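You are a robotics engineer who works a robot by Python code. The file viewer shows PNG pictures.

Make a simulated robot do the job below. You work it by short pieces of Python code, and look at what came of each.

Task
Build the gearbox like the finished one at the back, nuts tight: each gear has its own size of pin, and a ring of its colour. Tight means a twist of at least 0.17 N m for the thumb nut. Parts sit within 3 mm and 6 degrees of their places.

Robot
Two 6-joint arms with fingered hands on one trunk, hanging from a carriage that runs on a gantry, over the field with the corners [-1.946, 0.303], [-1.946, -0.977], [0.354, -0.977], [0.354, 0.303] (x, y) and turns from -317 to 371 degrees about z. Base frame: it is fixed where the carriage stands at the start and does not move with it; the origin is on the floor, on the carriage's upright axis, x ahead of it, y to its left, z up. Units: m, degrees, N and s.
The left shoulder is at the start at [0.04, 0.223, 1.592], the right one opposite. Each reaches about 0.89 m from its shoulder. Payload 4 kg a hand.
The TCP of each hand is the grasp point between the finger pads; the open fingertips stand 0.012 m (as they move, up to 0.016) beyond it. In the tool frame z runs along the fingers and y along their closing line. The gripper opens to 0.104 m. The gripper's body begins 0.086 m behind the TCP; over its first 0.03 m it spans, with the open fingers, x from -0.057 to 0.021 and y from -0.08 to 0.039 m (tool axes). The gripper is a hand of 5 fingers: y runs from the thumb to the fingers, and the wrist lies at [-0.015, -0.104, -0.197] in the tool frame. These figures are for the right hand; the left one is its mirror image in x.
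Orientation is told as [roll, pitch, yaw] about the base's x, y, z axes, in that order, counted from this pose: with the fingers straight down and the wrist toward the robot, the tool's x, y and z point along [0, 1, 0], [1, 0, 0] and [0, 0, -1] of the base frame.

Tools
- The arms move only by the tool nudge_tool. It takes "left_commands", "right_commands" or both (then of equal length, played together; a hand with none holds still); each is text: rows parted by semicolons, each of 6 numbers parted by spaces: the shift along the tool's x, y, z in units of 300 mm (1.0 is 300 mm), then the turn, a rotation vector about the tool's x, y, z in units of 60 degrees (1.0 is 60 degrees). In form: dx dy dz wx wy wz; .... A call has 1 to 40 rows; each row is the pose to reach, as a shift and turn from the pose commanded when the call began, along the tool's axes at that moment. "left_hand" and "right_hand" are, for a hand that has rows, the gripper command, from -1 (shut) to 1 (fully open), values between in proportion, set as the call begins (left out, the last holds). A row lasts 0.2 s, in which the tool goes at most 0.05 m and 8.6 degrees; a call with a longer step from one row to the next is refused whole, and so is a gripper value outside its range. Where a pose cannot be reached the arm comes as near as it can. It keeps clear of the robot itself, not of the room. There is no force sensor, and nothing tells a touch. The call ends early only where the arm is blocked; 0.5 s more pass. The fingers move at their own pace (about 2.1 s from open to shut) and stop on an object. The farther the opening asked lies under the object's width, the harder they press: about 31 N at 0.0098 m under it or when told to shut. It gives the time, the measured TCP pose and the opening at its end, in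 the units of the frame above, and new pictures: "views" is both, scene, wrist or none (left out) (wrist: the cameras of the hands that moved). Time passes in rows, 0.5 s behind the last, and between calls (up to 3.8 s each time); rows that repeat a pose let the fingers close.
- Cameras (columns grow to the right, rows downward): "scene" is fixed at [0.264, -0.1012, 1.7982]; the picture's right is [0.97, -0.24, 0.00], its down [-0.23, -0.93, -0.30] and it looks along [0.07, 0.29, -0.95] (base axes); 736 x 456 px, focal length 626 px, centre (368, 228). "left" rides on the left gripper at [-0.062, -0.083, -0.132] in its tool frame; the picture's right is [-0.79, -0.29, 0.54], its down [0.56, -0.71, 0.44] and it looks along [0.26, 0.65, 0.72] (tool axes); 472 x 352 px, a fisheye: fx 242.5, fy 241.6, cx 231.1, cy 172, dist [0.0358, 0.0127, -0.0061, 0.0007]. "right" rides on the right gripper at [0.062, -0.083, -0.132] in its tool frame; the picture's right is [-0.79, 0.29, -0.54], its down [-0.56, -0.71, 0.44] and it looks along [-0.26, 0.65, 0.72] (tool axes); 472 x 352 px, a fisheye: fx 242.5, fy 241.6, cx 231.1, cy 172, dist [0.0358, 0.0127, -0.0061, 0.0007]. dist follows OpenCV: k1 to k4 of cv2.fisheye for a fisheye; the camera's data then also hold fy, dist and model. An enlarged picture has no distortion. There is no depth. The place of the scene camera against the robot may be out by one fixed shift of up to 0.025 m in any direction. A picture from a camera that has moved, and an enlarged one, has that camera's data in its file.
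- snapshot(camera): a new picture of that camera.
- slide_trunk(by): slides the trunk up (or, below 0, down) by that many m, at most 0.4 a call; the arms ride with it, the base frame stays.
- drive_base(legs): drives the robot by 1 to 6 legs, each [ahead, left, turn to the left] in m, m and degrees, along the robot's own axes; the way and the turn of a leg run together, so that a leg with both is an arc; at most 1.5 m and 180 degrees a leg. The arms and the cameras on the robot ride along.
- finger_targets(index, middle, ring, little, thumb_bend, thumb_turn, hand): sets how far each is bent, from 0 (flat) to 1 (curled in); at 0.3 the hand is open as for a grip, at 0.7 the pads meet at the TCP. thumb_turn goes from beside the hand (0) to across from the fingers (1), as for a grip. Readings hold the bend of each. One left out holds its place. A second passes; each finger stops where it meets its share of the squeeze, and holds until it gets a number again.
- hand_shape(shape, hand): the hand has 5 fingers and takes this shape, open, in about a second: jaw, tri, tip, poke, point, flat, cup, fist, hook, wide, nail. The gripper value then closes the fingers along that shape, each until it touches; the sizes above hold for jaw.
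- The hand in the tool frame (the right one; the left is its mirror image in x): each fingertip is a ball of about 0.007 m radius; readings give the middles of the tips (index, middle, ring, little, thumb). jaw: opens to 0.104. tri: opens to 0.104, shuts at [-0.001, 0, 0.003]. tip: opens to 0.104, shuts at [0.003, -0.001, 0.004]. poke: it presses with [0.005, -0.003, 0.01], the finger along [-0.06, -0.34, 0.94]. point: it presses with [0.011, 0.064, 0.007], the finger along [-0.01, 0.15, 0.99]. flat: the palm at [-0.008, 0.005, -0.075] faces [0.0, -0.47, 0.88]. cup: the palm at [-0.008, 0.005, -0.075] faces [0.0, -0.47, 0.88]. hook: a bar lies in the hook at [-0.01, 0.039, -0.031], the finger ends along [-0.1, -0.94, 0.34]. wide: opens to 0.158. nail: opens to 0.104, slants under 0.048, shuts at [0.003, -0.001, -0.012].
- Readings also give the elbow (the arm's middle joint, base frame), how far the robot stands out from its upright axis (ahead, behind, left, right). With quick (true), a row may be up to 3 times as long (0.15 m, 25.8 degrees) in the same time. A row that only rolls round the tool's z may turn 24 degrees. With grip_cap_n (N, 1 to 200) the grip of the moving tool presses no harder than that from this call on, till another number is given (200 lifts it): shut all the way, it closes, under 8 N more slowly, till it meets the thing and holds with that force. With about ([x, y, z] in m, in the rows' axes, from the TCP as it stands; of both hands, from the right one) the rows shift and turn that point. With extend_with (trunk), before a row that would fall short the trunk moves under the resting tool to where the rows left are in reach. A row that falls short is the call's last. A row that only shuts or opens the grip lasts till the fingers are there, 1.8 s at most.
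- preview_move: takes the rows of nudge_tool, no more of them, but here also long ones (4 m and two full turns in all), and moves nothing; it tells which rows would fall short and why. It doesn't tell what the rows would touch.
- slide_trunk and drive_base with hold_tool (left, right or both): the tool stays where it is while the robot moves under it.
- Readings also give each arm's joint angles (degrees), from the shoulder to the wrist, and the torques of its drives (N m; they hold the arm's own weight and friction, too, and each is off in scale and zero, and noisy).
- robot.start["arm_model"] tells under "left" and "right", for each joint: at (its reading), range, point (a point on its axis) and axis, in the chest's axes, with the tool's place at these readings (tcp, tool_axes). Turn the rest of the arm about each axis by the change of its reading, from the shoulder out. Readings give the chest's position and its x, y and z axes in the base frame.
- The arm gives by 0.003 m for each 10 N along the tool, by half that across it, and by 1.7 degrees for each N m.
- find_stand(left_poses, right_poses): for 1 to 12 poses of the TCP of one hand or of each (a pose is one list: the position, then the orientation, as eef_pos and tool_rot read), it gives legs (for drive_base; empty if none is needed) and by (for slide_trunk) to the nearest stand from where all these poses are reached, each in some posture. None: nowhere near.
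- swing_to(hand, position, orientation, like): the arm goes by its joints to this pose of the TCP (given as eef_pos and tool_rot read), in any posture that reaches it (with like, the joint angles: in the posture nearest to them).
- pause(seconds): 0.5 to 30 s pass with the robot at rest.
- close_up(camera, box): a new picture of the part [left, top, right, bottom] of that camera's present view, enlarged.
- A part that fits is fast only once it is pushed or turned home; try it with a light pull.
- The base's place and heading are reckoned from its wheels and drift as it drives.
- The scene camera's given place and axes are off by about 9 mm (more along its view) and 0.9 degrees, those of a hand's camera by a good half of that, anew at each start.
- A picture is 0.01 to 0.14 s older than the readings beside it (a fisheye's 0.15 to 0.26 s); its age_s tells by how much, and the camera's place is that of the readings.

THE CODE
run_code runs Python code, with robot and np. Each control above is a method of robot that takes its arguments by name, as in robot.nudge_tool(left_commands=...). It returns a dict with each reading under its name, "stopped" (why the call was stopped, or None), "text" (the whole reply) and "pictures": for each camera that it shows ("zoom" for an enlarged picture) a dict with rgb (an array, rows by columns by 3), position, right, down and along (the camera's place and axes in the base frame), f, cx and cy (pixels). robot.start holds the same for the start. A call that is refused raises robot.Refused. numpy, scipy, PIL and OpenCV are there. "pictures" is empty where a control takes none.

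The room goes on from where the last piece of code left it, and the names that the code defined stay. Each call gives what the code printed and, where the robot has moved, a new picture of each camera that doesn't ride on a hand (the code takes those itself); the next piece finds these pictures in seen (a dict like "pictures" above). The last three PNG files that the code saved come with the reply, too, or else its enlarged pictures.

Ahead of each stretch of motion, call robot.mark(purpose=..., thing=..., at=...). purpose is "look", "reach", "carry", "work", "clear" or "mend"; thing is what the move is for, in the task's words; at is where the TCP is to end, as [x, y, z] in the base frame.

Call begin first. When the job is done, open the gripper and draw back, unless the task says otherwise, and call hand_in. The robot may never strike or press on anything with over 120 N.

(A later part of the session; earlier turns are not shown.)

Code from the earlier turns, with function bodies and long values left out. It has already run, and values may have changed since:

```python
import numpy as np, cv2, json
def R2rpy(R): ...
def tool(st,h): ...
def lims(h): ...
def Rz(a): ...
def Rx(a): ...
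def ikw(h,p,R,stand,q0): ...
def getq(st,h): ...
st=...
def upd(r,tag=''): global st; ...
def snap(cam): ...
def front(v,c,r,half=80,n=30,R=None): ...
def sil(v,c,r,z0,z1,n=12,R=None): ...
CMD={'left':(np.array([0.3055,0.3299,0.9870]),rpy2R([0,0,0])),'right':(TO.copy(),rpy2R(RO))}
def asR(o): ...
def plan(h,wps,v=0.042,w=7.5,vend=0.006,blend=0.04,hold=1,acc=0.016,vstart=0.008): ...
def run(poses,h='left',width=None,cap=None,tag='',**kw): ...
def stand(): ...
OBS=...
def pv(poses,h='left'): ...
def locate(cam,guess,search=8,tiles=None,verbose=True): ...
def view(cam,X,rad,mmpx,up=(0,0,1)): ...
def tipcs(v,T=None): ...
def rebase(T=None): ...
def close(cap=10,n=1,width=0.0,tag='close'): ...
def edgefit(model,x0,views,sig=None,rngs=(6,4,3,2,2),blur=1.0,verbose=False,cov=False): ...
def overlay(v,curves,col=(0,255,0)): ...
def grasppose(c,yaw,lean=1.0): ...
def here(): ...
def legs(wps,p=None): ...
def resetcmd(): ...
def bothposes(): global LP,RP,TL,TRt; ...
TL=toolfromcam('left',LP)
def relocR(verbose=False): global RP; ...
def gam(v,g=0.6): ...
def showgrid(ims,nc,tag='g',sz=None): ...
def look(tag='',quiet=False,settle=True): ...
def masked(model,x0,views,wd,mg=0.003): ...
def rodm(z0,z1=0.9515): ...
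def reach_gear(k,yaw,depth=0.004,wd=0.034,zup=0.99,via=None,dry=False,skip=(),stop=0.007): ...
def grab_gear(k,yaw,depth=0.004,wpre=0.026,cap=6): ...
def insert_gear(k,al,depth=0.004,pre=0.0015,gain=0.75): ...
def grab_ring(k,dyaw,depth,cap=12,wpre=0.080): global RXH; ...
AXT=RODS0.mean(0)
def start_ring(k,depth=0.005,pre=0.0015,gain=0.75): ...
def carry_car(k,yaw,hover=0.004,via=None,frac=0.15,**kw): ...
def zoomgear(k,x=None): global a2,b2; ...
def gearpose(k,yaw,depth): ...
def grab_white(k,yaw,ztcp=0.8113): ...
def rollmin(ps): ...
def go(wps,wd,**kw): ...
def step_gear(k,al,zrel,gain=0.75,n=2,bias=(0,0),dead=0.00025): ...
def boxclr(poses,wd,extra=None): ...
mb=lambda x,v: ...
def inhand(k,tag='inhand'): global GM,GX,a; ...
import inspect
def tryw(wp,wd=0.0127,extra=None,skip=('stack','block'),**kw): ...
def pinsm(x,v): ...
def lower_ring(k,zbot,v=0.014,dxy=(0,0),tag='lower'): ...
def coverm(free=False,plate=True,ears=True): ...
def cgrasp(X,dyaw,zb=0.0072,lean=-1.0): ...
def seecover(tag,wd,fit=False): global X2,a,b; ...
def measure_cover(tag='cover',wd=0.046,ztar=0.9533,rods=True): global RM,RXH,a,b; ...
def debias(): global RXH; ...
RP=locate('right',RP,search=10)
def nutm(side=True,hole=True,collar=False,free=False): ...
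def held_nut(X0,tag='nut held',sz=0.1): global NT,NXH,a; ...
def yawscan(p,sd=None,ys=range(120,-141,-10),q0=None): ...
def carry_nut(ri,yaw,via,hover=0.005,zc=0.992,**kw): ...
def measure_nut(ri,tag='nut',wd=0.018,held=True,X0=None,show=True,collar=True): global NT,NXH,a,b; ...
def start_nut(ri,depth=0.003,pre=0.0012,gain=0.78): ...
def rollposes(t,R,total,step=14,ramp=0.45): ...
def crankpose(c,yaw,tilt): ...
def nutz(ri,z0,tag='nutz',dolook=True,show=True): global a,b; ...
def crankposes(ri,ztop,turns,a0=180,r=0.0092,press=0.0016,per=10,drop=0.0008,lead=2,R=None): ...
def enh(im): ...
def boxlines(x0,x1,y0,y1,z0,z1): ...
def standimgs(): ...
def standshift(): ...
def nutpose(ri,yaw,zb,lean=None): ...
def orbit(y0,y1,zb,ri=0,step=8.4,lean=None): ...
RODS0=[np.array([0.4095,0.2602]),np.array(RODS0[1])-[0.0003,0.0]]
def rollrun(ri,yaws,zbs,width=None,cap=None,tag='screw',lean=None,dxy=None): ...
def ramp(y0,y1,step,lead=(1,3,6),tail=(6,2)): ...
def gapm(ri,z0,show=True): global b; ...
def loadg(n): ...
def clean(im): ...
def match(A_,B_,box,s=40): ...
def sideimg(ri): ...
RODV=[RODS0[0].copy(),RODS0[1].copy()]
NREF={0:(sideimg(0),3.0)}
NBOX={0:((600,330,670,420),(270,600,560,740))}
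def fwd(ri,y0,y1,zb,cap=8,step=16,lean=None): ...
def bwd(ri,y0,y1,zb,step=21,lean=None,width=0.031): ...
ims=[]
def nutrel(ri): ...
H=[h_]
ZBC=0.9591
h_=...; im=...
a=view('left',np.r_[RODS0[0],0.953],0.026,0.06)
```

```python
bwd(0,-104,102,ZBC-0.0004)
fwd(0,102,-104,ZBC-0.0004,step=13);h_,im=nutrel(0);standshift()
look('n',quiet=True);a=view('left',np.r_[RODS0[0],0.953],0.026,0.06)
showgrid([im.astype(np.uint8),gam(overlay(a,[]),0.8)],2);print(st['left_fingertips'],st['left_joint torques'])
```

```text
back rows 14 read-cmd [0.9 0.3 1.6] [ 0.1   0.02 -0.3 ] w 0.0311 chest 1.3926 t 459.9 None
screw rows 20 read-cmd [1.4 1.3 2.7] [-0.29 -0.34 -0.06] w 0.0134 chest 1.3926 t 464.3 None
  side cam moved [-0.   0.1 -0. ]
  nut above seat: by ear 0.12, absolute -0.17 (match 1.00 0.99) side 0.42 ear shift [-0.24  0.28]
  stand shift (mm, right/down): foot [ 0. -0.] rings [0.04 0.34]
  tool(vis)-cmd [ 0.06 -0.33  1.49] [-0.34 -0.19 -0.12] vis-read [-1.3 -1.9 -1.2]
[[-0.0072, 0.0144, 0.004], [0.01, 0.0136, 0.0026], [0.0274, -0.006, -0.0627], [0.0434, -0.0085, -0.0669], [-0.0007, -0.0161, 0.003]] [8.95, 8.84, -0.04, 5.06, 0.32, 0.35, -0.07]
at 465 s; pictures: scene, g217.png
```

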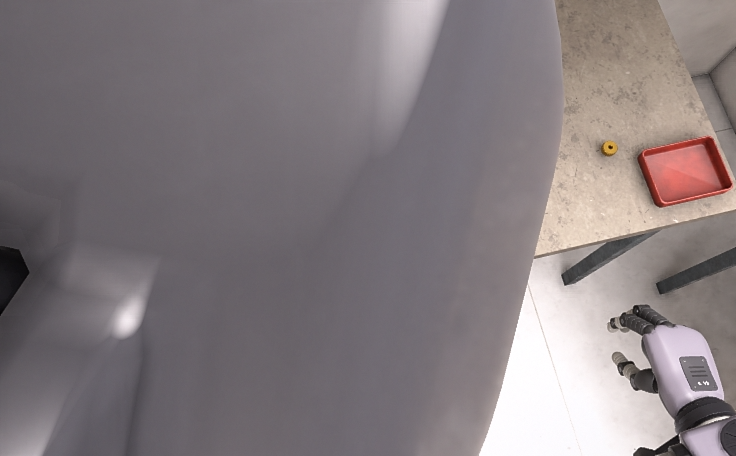

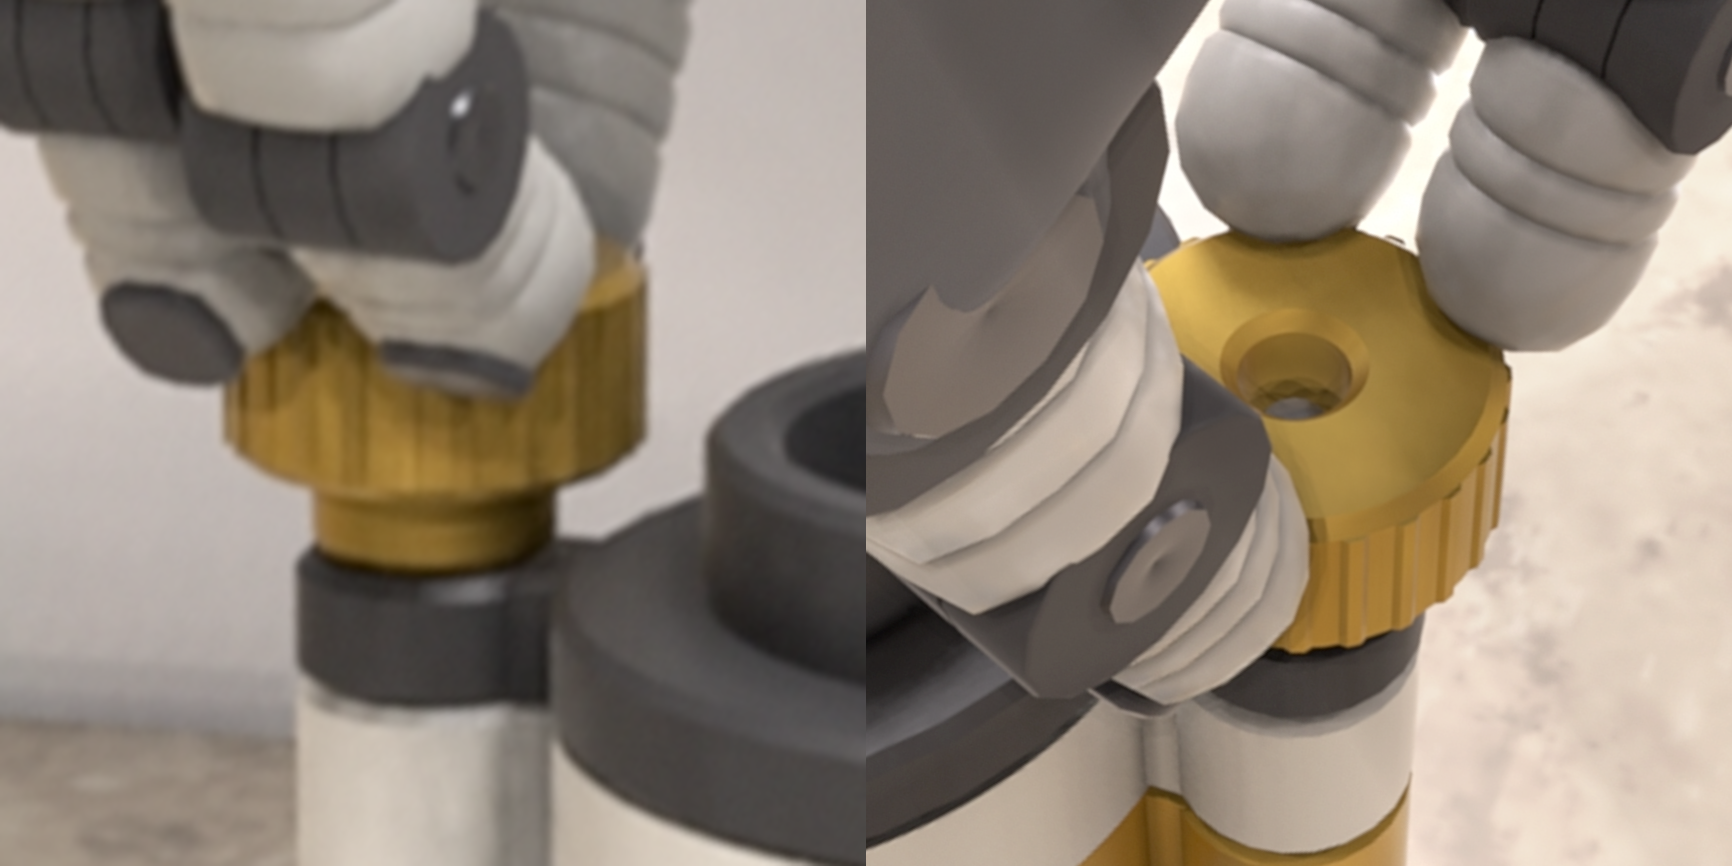

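```python
def yr(p,sd,lean=0,mg=4,rollmax=75):
    L=lims('left');ok=[]
    for sgn in(1,-1):
        q=np.array([-10,15,110,0,-70,0.])
        for y in range(0,sgn*150,sgn*4):
            q2,e=ikw('left',np.array(p),asR(y)@Rx(lean),sd,q)
            if e<5e-4:q=q2
            if e<5e-4 and min((q2-L[:,0]).min(),(L[:,1]-q2).min())>mg and -7.5<q2[1]<rollmax and abs(q2[4])>25: ok.append(y)
    ok=sorted(set(ok));segs=np.split(np.array(ok),np.where(np.diff(ok)>4)[0]+1) if ok else []
    return ','.join('%d..%d'%(s[0],s[-1]) for s in segs)
for dx,dy,zc in [(0.06,0,1.393),(0.09,0,1.393),(0.09,0,1.42),(0.11,0,1.44),(0.13,0,1.457),(0.11,0.02,1.44),(0.14,0.02,1.47),(0.17,0.02,1.49)]:
    sd=(0.0447+dx,-0.1166+dy,1.4,zc)
    print((dx,dy,zc),'n1',yr((0.765,0.2106,0.816),sd),'| rodL',yr((*RODS0[0],0.958),sd),'| rodR',yr((*RODS0[1],0.962),sd,lean=5),'| rodR deep',yr((*RODS0[1],0.958),sd))
print(st['robot x, y, heading'])
```

```text
(0.06, 0, 1.393) n1 -8..32 | rodL -16..100 | rodR -100..96 | rodR deep -104..104
(0.09, 0, 1.393) n1 -32..60 | rodL 0..100 | rodR -108..96 | rodR deep -108..100
(0.09, 0, 1.42) n1 -16..44 | rodL -20..108 | rodR -108..104 | rodR deep -108..108
(0.11, 0, 1.44) n1 -20..48 | rodL -128..-68,-24..112 | rodR -112..108 | rodR deep -112..112
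(0.13, 0, 1.457) n1 -24..52 | rodL -132..-64,-20..116 | rodR -116..112 | rodR deep -116..116
(0.11, 0.02, 1.44) n1 -24..48 | rodL -124..116 | rodR -112..108 | rodR deep -112..112
(0.14, 0.02, 1.47) n1 -28..48 | rodL -128..124 | rodR -116..116 | rodR deep -116..120
(0.17, 0.02, 1.49) n1 -32..4,24..56 | rodL -136..128 | rodR -124..124 | rodR deep -120..124
[0.0468, -0.1159, 1.4]
at 465 s; pictures: none, as the robot has not moved
```

```python
sd2=(0.0447+0.14,-0.1166+0.025,1.4,1.47);tR,RR=tool(st,'right')
for sd in (stand(),(0.0447,-0.1166,1.4,1.47),sd2):
    q,e=ikw('right',tR,RR,sd,getq(st,'right'));print('right ik %.4f'%e,q.round(0))
print(lims('right').T)
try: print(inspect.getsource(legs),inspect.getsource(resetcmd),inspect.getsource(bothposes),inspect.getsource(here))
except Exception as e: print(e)
```

```text
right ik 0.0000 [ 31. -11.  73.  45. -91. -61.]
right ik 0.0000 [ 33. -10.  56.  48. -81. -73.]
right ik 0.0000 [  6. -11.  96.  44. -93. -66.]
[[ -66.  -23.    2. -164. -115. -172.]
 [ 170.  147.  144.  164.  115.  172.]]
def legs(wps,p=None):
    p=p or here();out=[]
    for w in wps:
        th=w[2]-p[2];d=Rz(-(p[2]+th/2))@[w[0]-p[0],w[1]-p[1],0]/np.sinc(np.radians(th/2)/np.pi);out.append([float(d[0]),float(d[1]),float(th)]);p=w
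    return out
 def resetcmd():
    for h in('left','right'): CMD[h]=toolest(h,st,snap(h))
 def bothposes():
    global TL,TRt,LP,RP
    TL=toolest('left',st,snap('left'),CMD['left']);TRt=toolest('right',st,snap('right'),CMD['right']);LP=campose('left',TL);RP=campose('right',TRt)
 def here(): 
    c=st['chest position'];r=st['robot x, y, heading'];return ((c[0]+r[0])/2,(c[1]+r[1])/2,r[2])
at 465 s; pictures: none, as the robot has not moved
```

```python
s=snap('right');print(RP[0],type(s));im=s['rgb'].copy()
def fishpx(X,pos,R):
    d=R.T@(np.array(X)-pos);th=np.arctan2(np.hypot(d[0],d[1]),d[2]);k_=[0.0358,0.0127,-0.0061,0.0007];td=th*(1+sum(k_[i]*th**(2*i+2) for i in range(4)));n=np.hypot(d[0],d[1])
    return int(231.1+242.5*td*d[0]/n),int(172+241.6*td*d[1]/n)
im=cv2.resize(im,None,fx=2.5,fy=2.5,interpolation=cv2.INTER_CUBIC)
for off,col in (((0,0,0),(0,255,0)),((0.14,0.025,0),(255,0,0)),((0.14,0.025,0.077),(0,0,255))):
    for X_ in ((0.41,0.26,0.955),(0.496,0.261,0.955),(0.453,0.261,0.81),(0.764,0.21,0.81)):
        u,v_=fishpx(X_,RP[0]+off,RP[1]);cv2.circle(im,(int(u*2.5),int(v_*2.5)),6,col,2)
showgrid([im],1)
```

```text
[ 0.5314 -0.2203  1.082 ] <class 'dict'>
at 465 s; pictures: g218.png
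```

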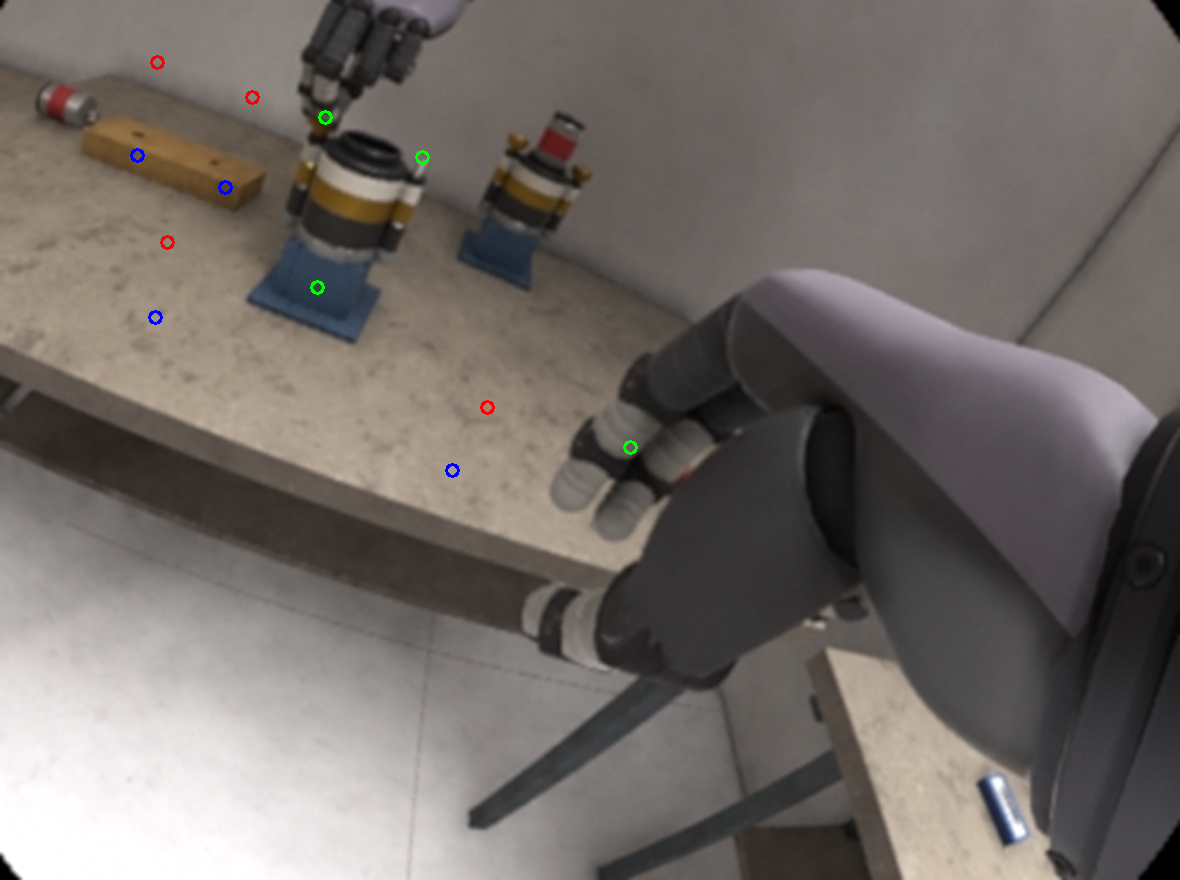

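```python
OBS['nutL']=(*RODS0[0],0.0128,0.959)
p0,R0=CMD['left'];robot.mark(purpose='clear',thing='thumb nut',at=list(p0+[0,0,0.022]))
run([(p0,R0)]+plan('left',[(p0+[0,0,0.022],R0)],hold=0,vend=0.01),width=0.036,cap=10,tag='release')
h_,im=nutrel(0);standshift()
robot.mark(purpose='reach',thing='thumb nut',at=[0.765,0.2106,0.817])
RP0=(RP[0].copy(),RP[1].copy());c0=np.array(st['chest position'])
upd(robot.slide_trunk(by=0.077),'slide');print(st['stopped'],st['chest position'])
r=robot.drive_base(legs=[[0.1406,0.0216,0.0]]);upd(r,'drive');print(r['stopped'],r['robot x, y, heading'],r['chest position'],r['left_eef_pos'],r['left_tool_rot'],r['right_eef_pos'],r['right_tool_rot'])
showgrid([im.astype(np.uint8)],1)
```

```text
release rows 3 cmd [0.4092 0.2601 0.9837] [   0.    -5.5 -104. ] read-cmd [-0.2 -0.2  1.8] [-0.22 -0.05 -0.09] w 0.037 chest z 1.3925 t 466.9
  side cam moved [ 0.  -0.3  0.1]
  nut above seat: by ear 0.06, absolute 0.00 (match 1.00 0.97) side 0.37 ear shift [-0.2   0.05]
  stand shift (mm, right/down): foot [0. 0.] rings [0.05 0.19]
None [0.0437, -0.1174, 1.4693]
None [0.1821, -0.0886, 1.3] [0.1863, -0.0914, 1.4689] [0.5521, 0.2848, 1.0619] [0.0, -5.8, -104.3] [0.7393, -0.0836, 1.0483] [9.9, -18.0, 76.4]
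at 470 s; pictures: scene, g219.png
```

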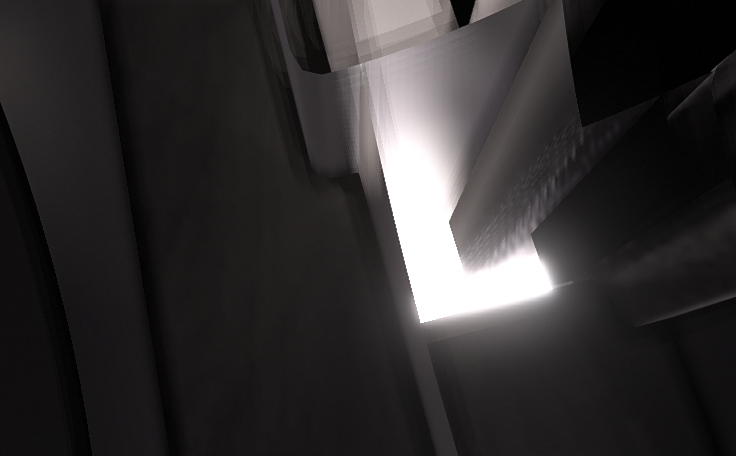

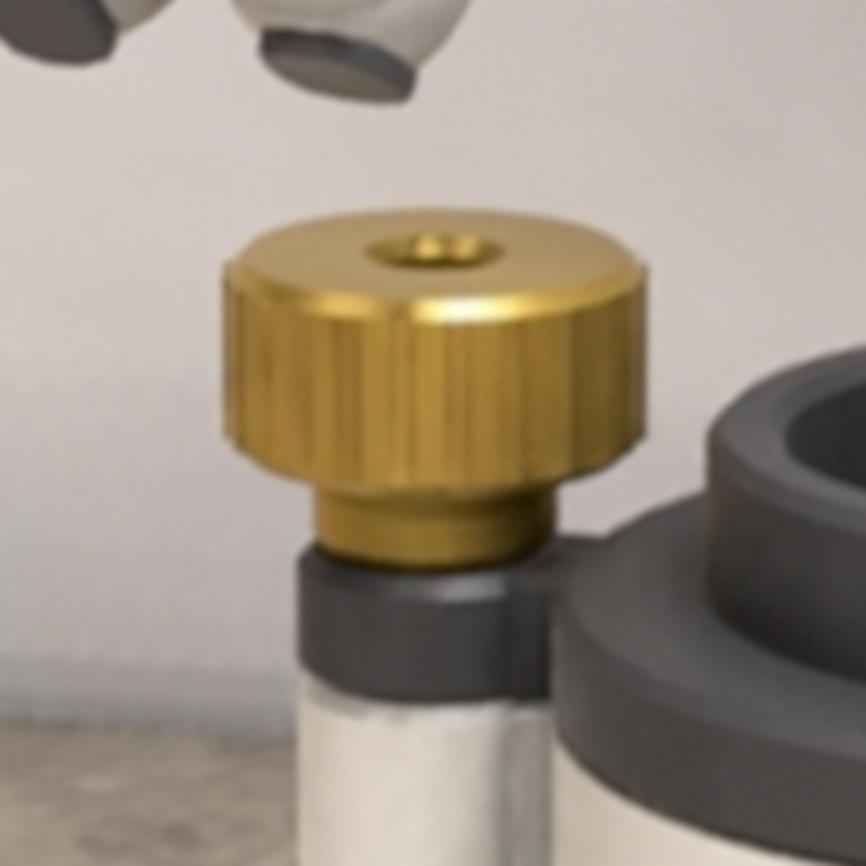

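```python
upd(robot.pause(seconds=0.5),'pause')
resetcmd();bothposes()
RP=locate('right',RP,search=25);RP=locate('right',RP,search=6)
look('after drive',settle=False)
print(CMD['left'][0],TL[0],R2rpy(TL[1]))
n1=np.array([0.7641,0.2106,0.8184])
b=view('right',np.r_[AXT,0.93],(0.062,0.042),0.13);v2=view('right',n1-[0,0,0.008],0.024,0.06)
m=nutm(collar=True);xn1=edgefit(m,np.r_[n1*1e3,0,0],[v2],sig=[3,3,.02,.01,.01],rngs=(14,8,5,3,2),verbose=True)
cs=rodm(0.942,0.9515)(np.zeros(3),b)+[front(b,np.r_[AXT,z_],0.035,85,50) for z_ in(0.8977,0.9169,0.933)]+m(np.r_[RODS0[0]*1e3,959,0,0],b)
showgrid([gam(overlay(b,cs),0.8),gam(overlay(v2,m(xn1,v2)),0.8)],2)
```

```text
loc right 6 tiles 959 pts med 0.103 d [0.45 1.   0.56] [-0.056  0.079  0.06 ] sd [0.03 0.02 0.03]
loc right 6 tiles 959 pts med 0.104 d [-0.01  0.    0.01] [-0.001 -0.001 -0.   ] sd [0.03 0.02 0.03]
loc left 9 tiles 896 pts med 0.087 d [-0.96 -1.22 -0.64] [0.065 0.027 0.036] sd [0.02 0.04 0.02]
  tool(vis)-cmd [-0.96 -1.06 -0.77] [0.07 0.03 0.04] vis-read [-0.5 -2.1  0.3]
[0.5529 0.2838 1.0628] [0.5519 0.2828 1.062 ] [  -0.0513   -5.7543 -104.2978]
fit [764.11 210.78 818.4   -0.     0.  ] sd [0.01 0.03 0.02 0.01 0.01] rms 0.49 used [0.85]
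at 470 s; pictures: scene, g220.png
```

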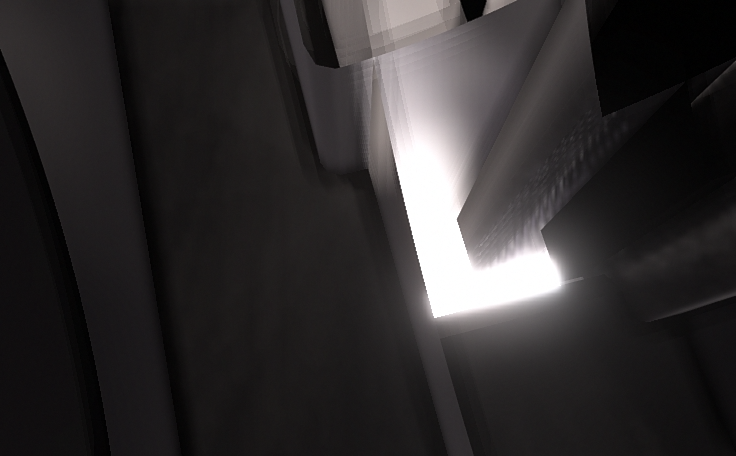

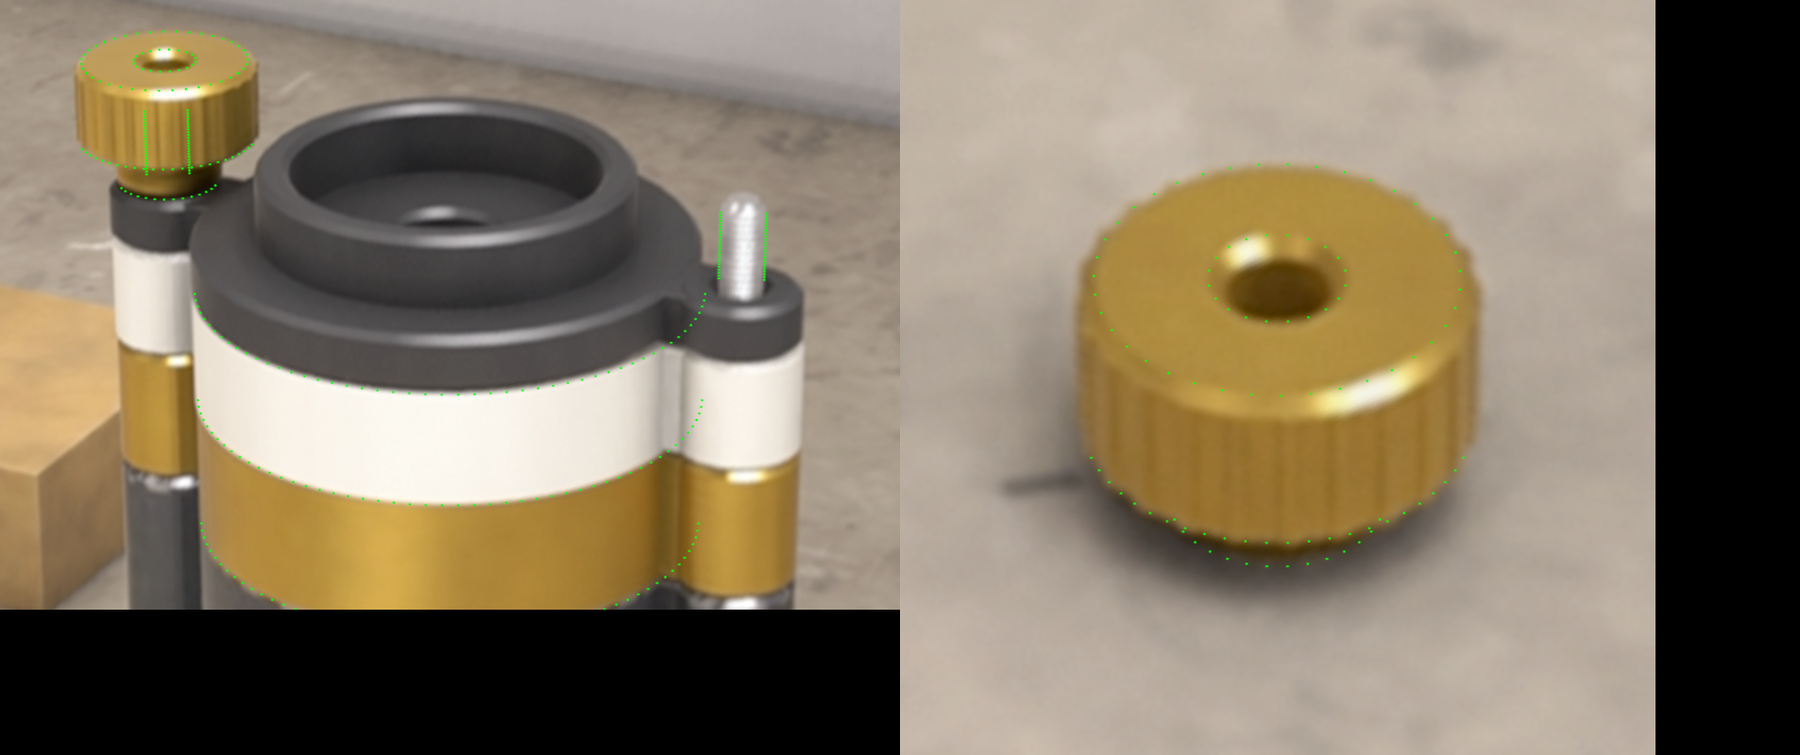

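```python
rebase();n1=xn1[:3]/1e3;g_,Rg=grasppose([n1[0],n1[1],0.8184-0.0058],10.0,0.0)
robot.mark(purpose='reach',thing='thumb nut',at=list(g_))
go([((0.70,0.225,0.99),[0,0,-25]),(g_+[0,0,0.075],Rg),(g_+[0,0,0.02],Rg)],0.037,skip=('n1',),tag='reach n1',blend=[0.06,0.03],hold=0,w=8.3)
look('n1');a=view('left',n1-[0,0,0.006],0.03,0.07);m=masked(nutm(),xn1,[a],0.037)
xn=edgefit(m,xn1,[a],sig=[2,2,.05,.01,.01],rngs=(14,8,5,3,2),verbose=True)
showgrid([gam(overlay(a,m(xn,a)+tipcs(a)),0.9)],1)
```

```text
ik: err 0.0000 margin 11.0 maxstep 10.1 min|j6| 33 end [ 22.   0.  47.  -9. -33.  15.]
clear: rodR 107.1(index), earR 116.2(index), collar 117.4(index), stack 122.5(index)
reach n1 rows 18 cmd [0.7654 0.2104 0.8364] [ 0.  0. 10.] read-cmd [1.8 0.5 1.5] [-0.03  0.2  -0.2 ] w 0.037 chest z 1.4689 t 474.4
loc left 9 tiles 122 pts med 0.057 d [ 0.56  1.18 -0.17] [-0.099  0.042  0.038] sd [0.1  0.13 0.03]
  tool(vis)-cmd [1.08 1.21 0.14] [-0.15  0.18 -0.12] vis-read [-0.5  0.7 -1.5]
fit [764.3  210.7  818.38  -0.     0.  ] sd [0.02 0.02 0.05 0.01 0.01] rms 0.66 used [0.9]
at 475 s; pictures: scene, g221.png
```

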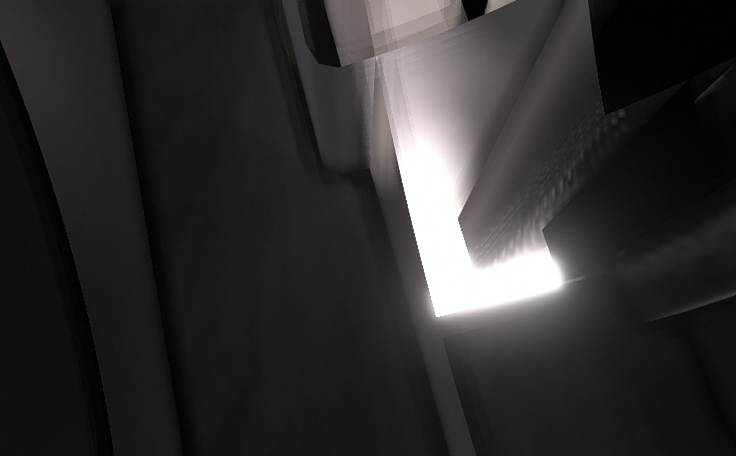

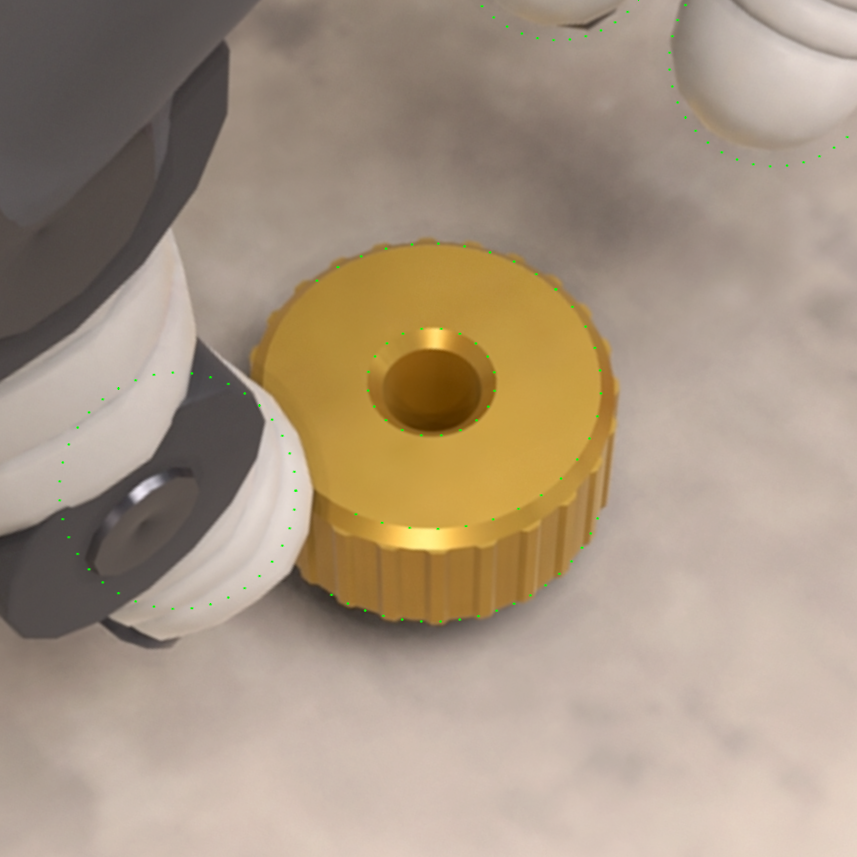

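```python
rebase();g_,Rg=grasppose([xn[0]/1e3,xn[1]/1e3,0.8184-0.0052],10.0,0.0)
run(plan('left',[(g_,Rg)],hold=0,v=0.012,acc=0.005,vend=0.003),width=0.031,tag='down')
close(7,n=3);OBS.pop('n1');held_nut(xn)
```

```text
down rows 3 cmd [0.7656 0.2103 0.817 ] [ 0.  0. 10.] read-cmd [ 1.4 -2.4  0.5] [ 0.36 -0.34 -0.1 ] w 0.0316 chest z 1.468 t 476.0
close rows 3 cmd [0.7656 0.2103 0.817 ] [ 0.  0. 10.] read-cmd [ 1.1 -2.4  0.5] [ 0.36 -0.34 -0.1 ] w 0.0176 chest z 1.468 t 477.5
  tips [-0.0065, 0.0145, 0.0038] [0.0096, 0.015, 0.0048] [-0.0003, -0.0194, 0.0027]
loc left 10 tiles 103 pts med 0.056 d [-0.06  0.36 -0.68] [-0.015  0.001 -0.025] sd [0.1  0.12 0.04]
  tool(vis)-cmd [ 0.25 -0.63 -0.89] [ 0.19 -0.33 -0.12] vis-read [-0.9  1.8 -1.2]
multifit score 5.95 [764.81 211.03 818.36  -0.85   0.98]
nut top in tool [ 1.5 -0.8 -2.3] tilt [-0.8  1. ] w 0.0193 [[-0.0072, 0.0148, 0.0032], [0.0099, 0.0132, 0.0042], [0.028, -0.0059, -0.0632], [0.0422, -0.009, -0.0675], [-0.0005, -0.018, 0.0031]]
at 478 s; pictures: scene, g222.png
```

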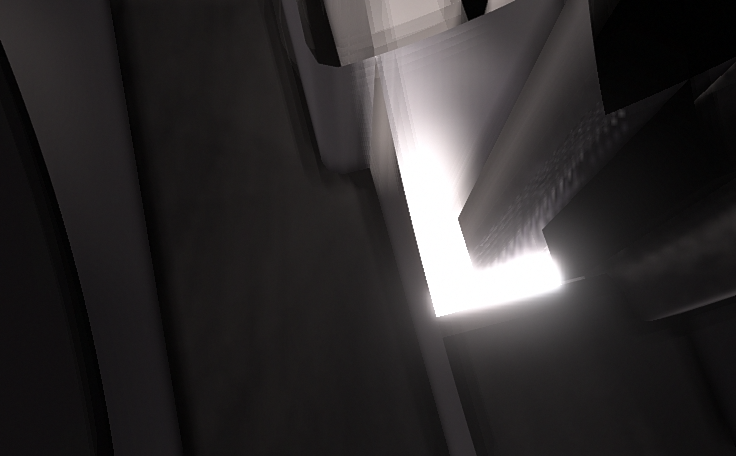

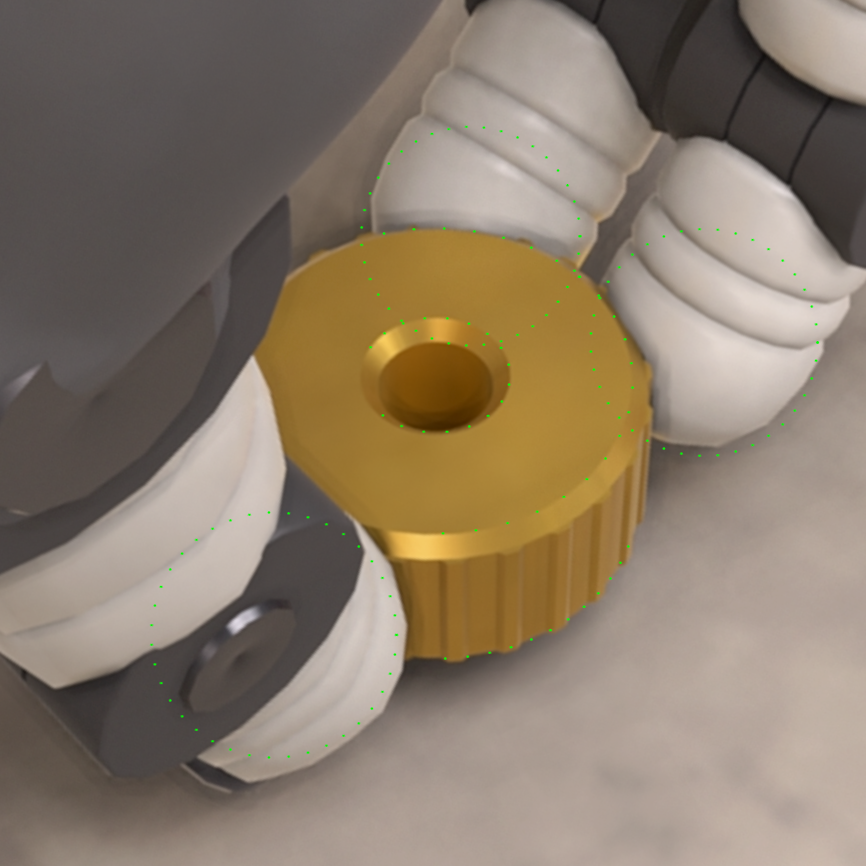

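```python
carry_nut(1,102,[((0.745,0.215,0.95),[0,0,22]),((0.60,0.25,0.99),[0,0,70])],zc=0.988)
measure_nut(1)
def rodfit(ri,views,wd=0.018):
    def m(x,v):
        c=np.r_[x[:2]/1e3,0];return sil(v,c,0.00285,0.9425,0.9505,12)
    mm=masked(m,np.r_[RODS0[ri]*1e3],views,wd);x=edgefit(mm,np.r_[RODS0[ri]*1e3],views,sig=[1,1],rngs=(8,5,3,2),verbose=True);return x/1e3
print(RODS0[1],rodfit(1,[a,b]))
```

```text
ik: err 0.0001 margin 12.6 maxstep 11.7 min|j6| 32 end [  -8.   -6.  106.  -44. -101.   93.]
clear: rodR 8.4(held), collar 9.0(held), stack 17.3(held), earR 17.4(held)
carry nut rows 17 cmd [0.4971 0.262  0.974 ] [  0.   0. 102.] read-cmd [-2.3 -0.5  1.8] [-0.27 -0.16  0.2 ] w 0.0187 chest z 1.468 t 481.8
loc left 11 tiles 732 pts med 0.070 d [-2.1  -0.61  0.21] [-0.038 -0.071  0.046] sd [0.02 0.02 0.02]
  tool(vis)-cmd [-3.35 -0.85  0.65] [-0.08 -0.35  0.13] vis-read [-1.3 -0.5 -1.3]
  side cam moved [0.2 0.  0. ]
multifit score 11.17 [492.75 259.95 977.01  -0.93  -1.42]
nut top [492.75 259.95 977.01  -0.93  -1.42] in tool [ 1.2 -0.9 -2.3]  BOTTOM - ROD TIP [-2.63 -1.24  5.72] above seat 18.01 w 0.0187
fit [495.66 261.1 ] sd [0.03 0.04] rms 0.45 used [0.8, 0.83]
[0.4958 0.2609] [0.4957 0.2611]
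at 482 s; pictures: scene, g223.png
```

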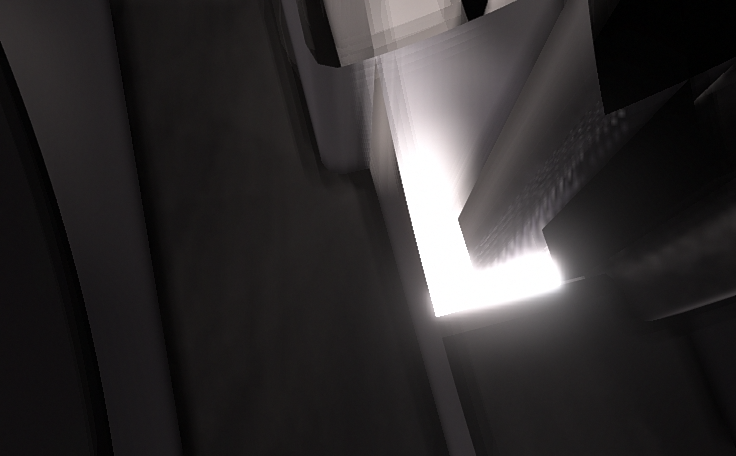

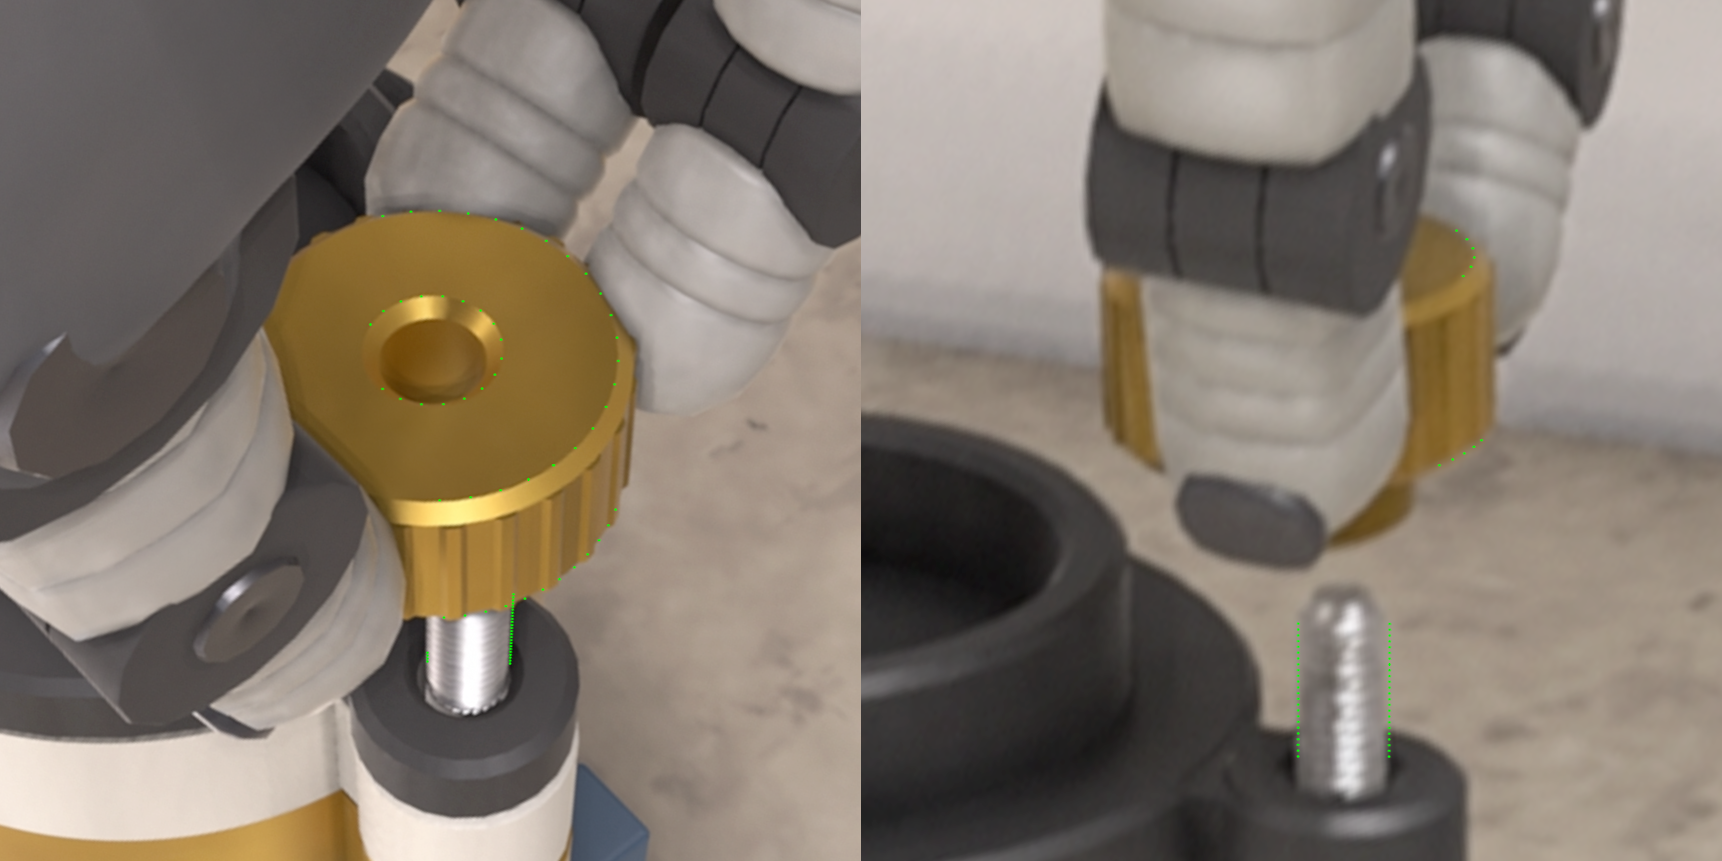

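```python
RODS0[1]=np.array([0.4957,0.2610]);start_nut(1,depth=0.003,gain=0.72);measure_nut(1)
```

```text
start nut rows 5 cmd [0.4956 0.2621 0.966 ] [ -0.3   0.2 102.1] read-cmd [ 3.4 -1.  -0.3] [-0.03 -0.09 -0.03] w 0.0168 chest z 1.468 t 483.6
loc left 11 tiles 713 pts med 0.073 d [-0.07  0.09 -1.21] [ 0.001 -0.02   0.01 ] sd [0.02 0.02 0.01]
  tool(vis)-cmd [ 1.5  -0.31 -1.56] [ 0.02 -0.03 -0.02] vis-read [-1.8  0.6 -1.3]
  side cam moved [0. 0. 0.]
multifit score 11.44 [495.8  260.82 966.28  -0.52   0.36]
nut top [495.8  260.82 966.28  -0.52   0.36] in tool [ 1.4 -0.7 -1.9]  BOTTOM - ROD TIP [-0.01 -0.35 -5.01] above seat 7.28 w 0.0168
at 484 s; pictures: scene, g224.png
```

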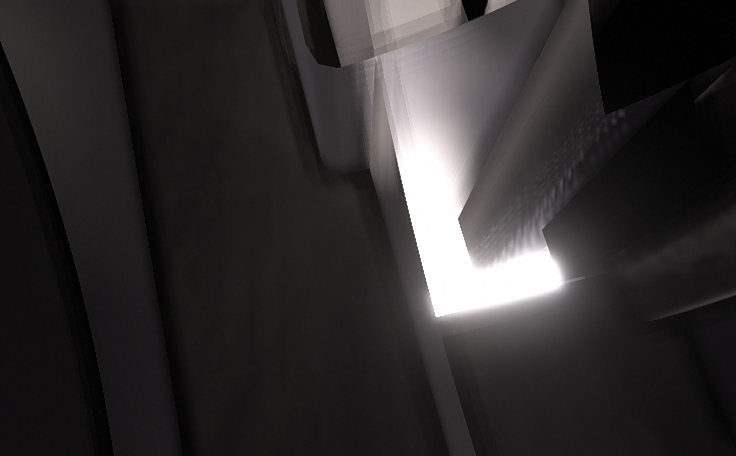

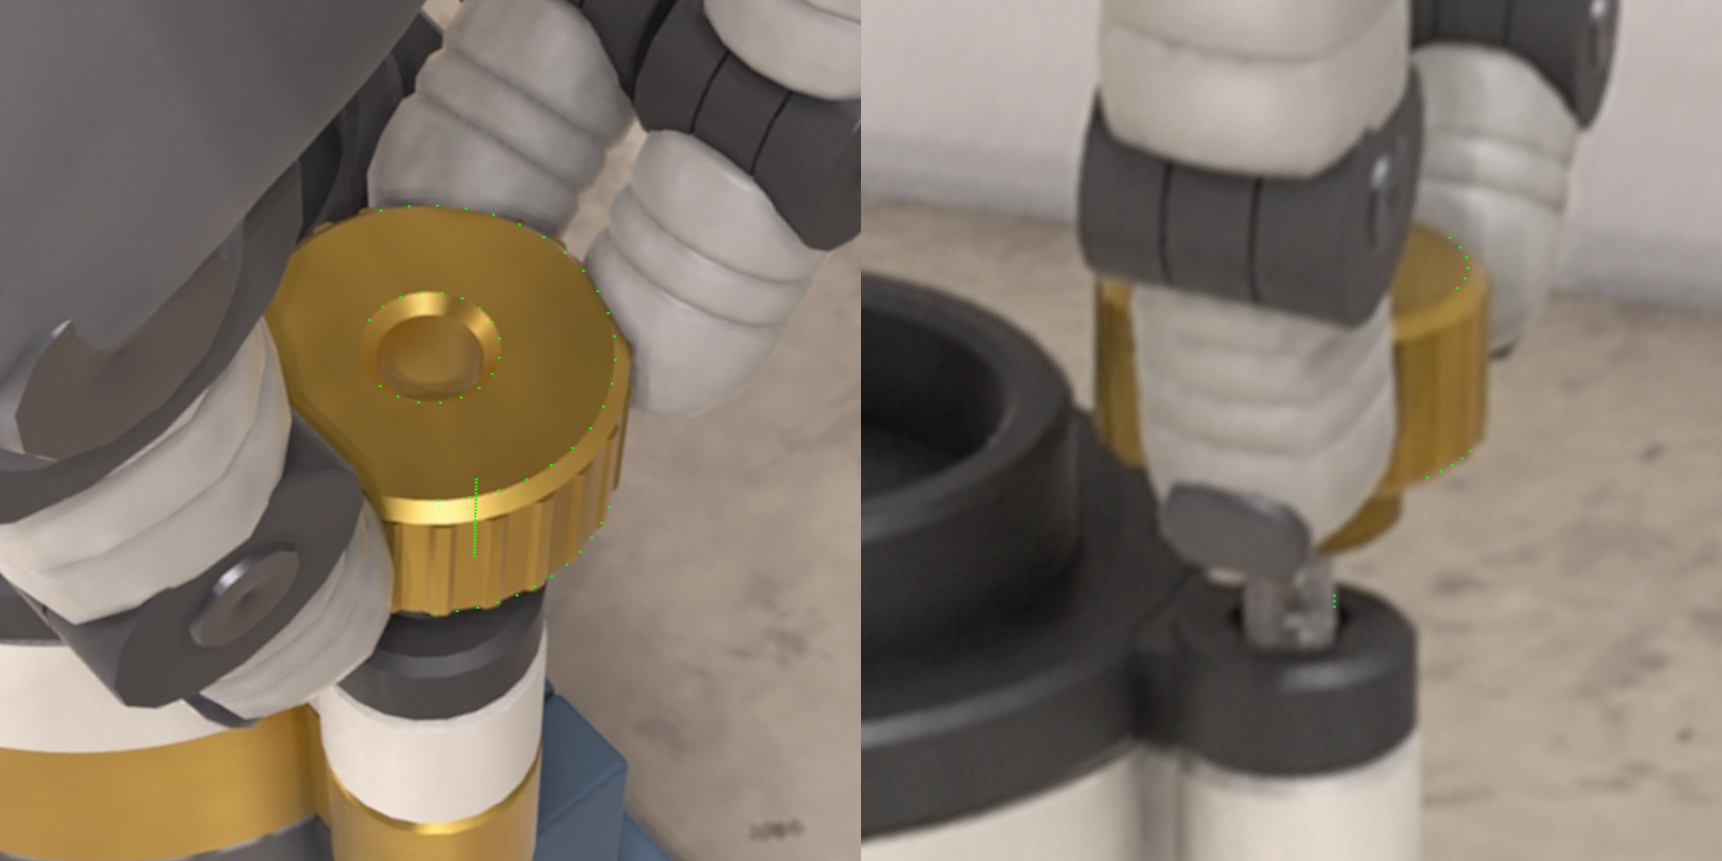

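```python
t,Rc=CMD['left'];robot.mark(purpose='work',thing='thumb nut',at=list(t-[0,0,0.004]))
cN=t+Rc@NT[0];ps=[(t-[0,0,0.002],Rc),(t-[0,0,0.004],Rc)]
for a_ in (3,9,17,25,33,40,44):
    Rn=Rz(-a_)@Rc;ps.append((cN-[0,0,0.0042]-Rn@NT[0],Rn))
print(pv(ps));run(ps,tag='start thread');measure_nut(1,held=False,X0=np.r_[495.8,260.9,963.3,0,0])
```

```text
every row is in reach
start thread rows 9 cmd [0.4959 0.2609 0.9618] [-0.3  0.2 58.1] read-cmd [ 2.6 -1.6 -0.2] [ 0.14 -0.06 -0.03] w 0.0153 chest z 1.468 t 486.3
loc left 12 tiles 707 pts med 0.076 d [-0.47  0.33 -0.65] [-0.006 -0.091  0.046] sd [0.02 0.02 0.02]
  tool(vis)-cmd [ 0.8   0.   -0.93] [ 0.12 -0.16  0.07] vis-read [-1.8  1.6 -0.8]
  side cam moved [-0.1 -0.  -0. ]
multifit score 9.86 [495.63 260.71 963.23  -0.65   0.76]
nut top [495.63 260.71 963.23  -0.65   0.76] in tool [ 0.8 -0.7 -2.4]  BOTTOM - ROD TIP [-0.31 -0.5  -8.06] above seat 4.23 w 0.0153
at 487 s; pictures: scene, g225.png
```

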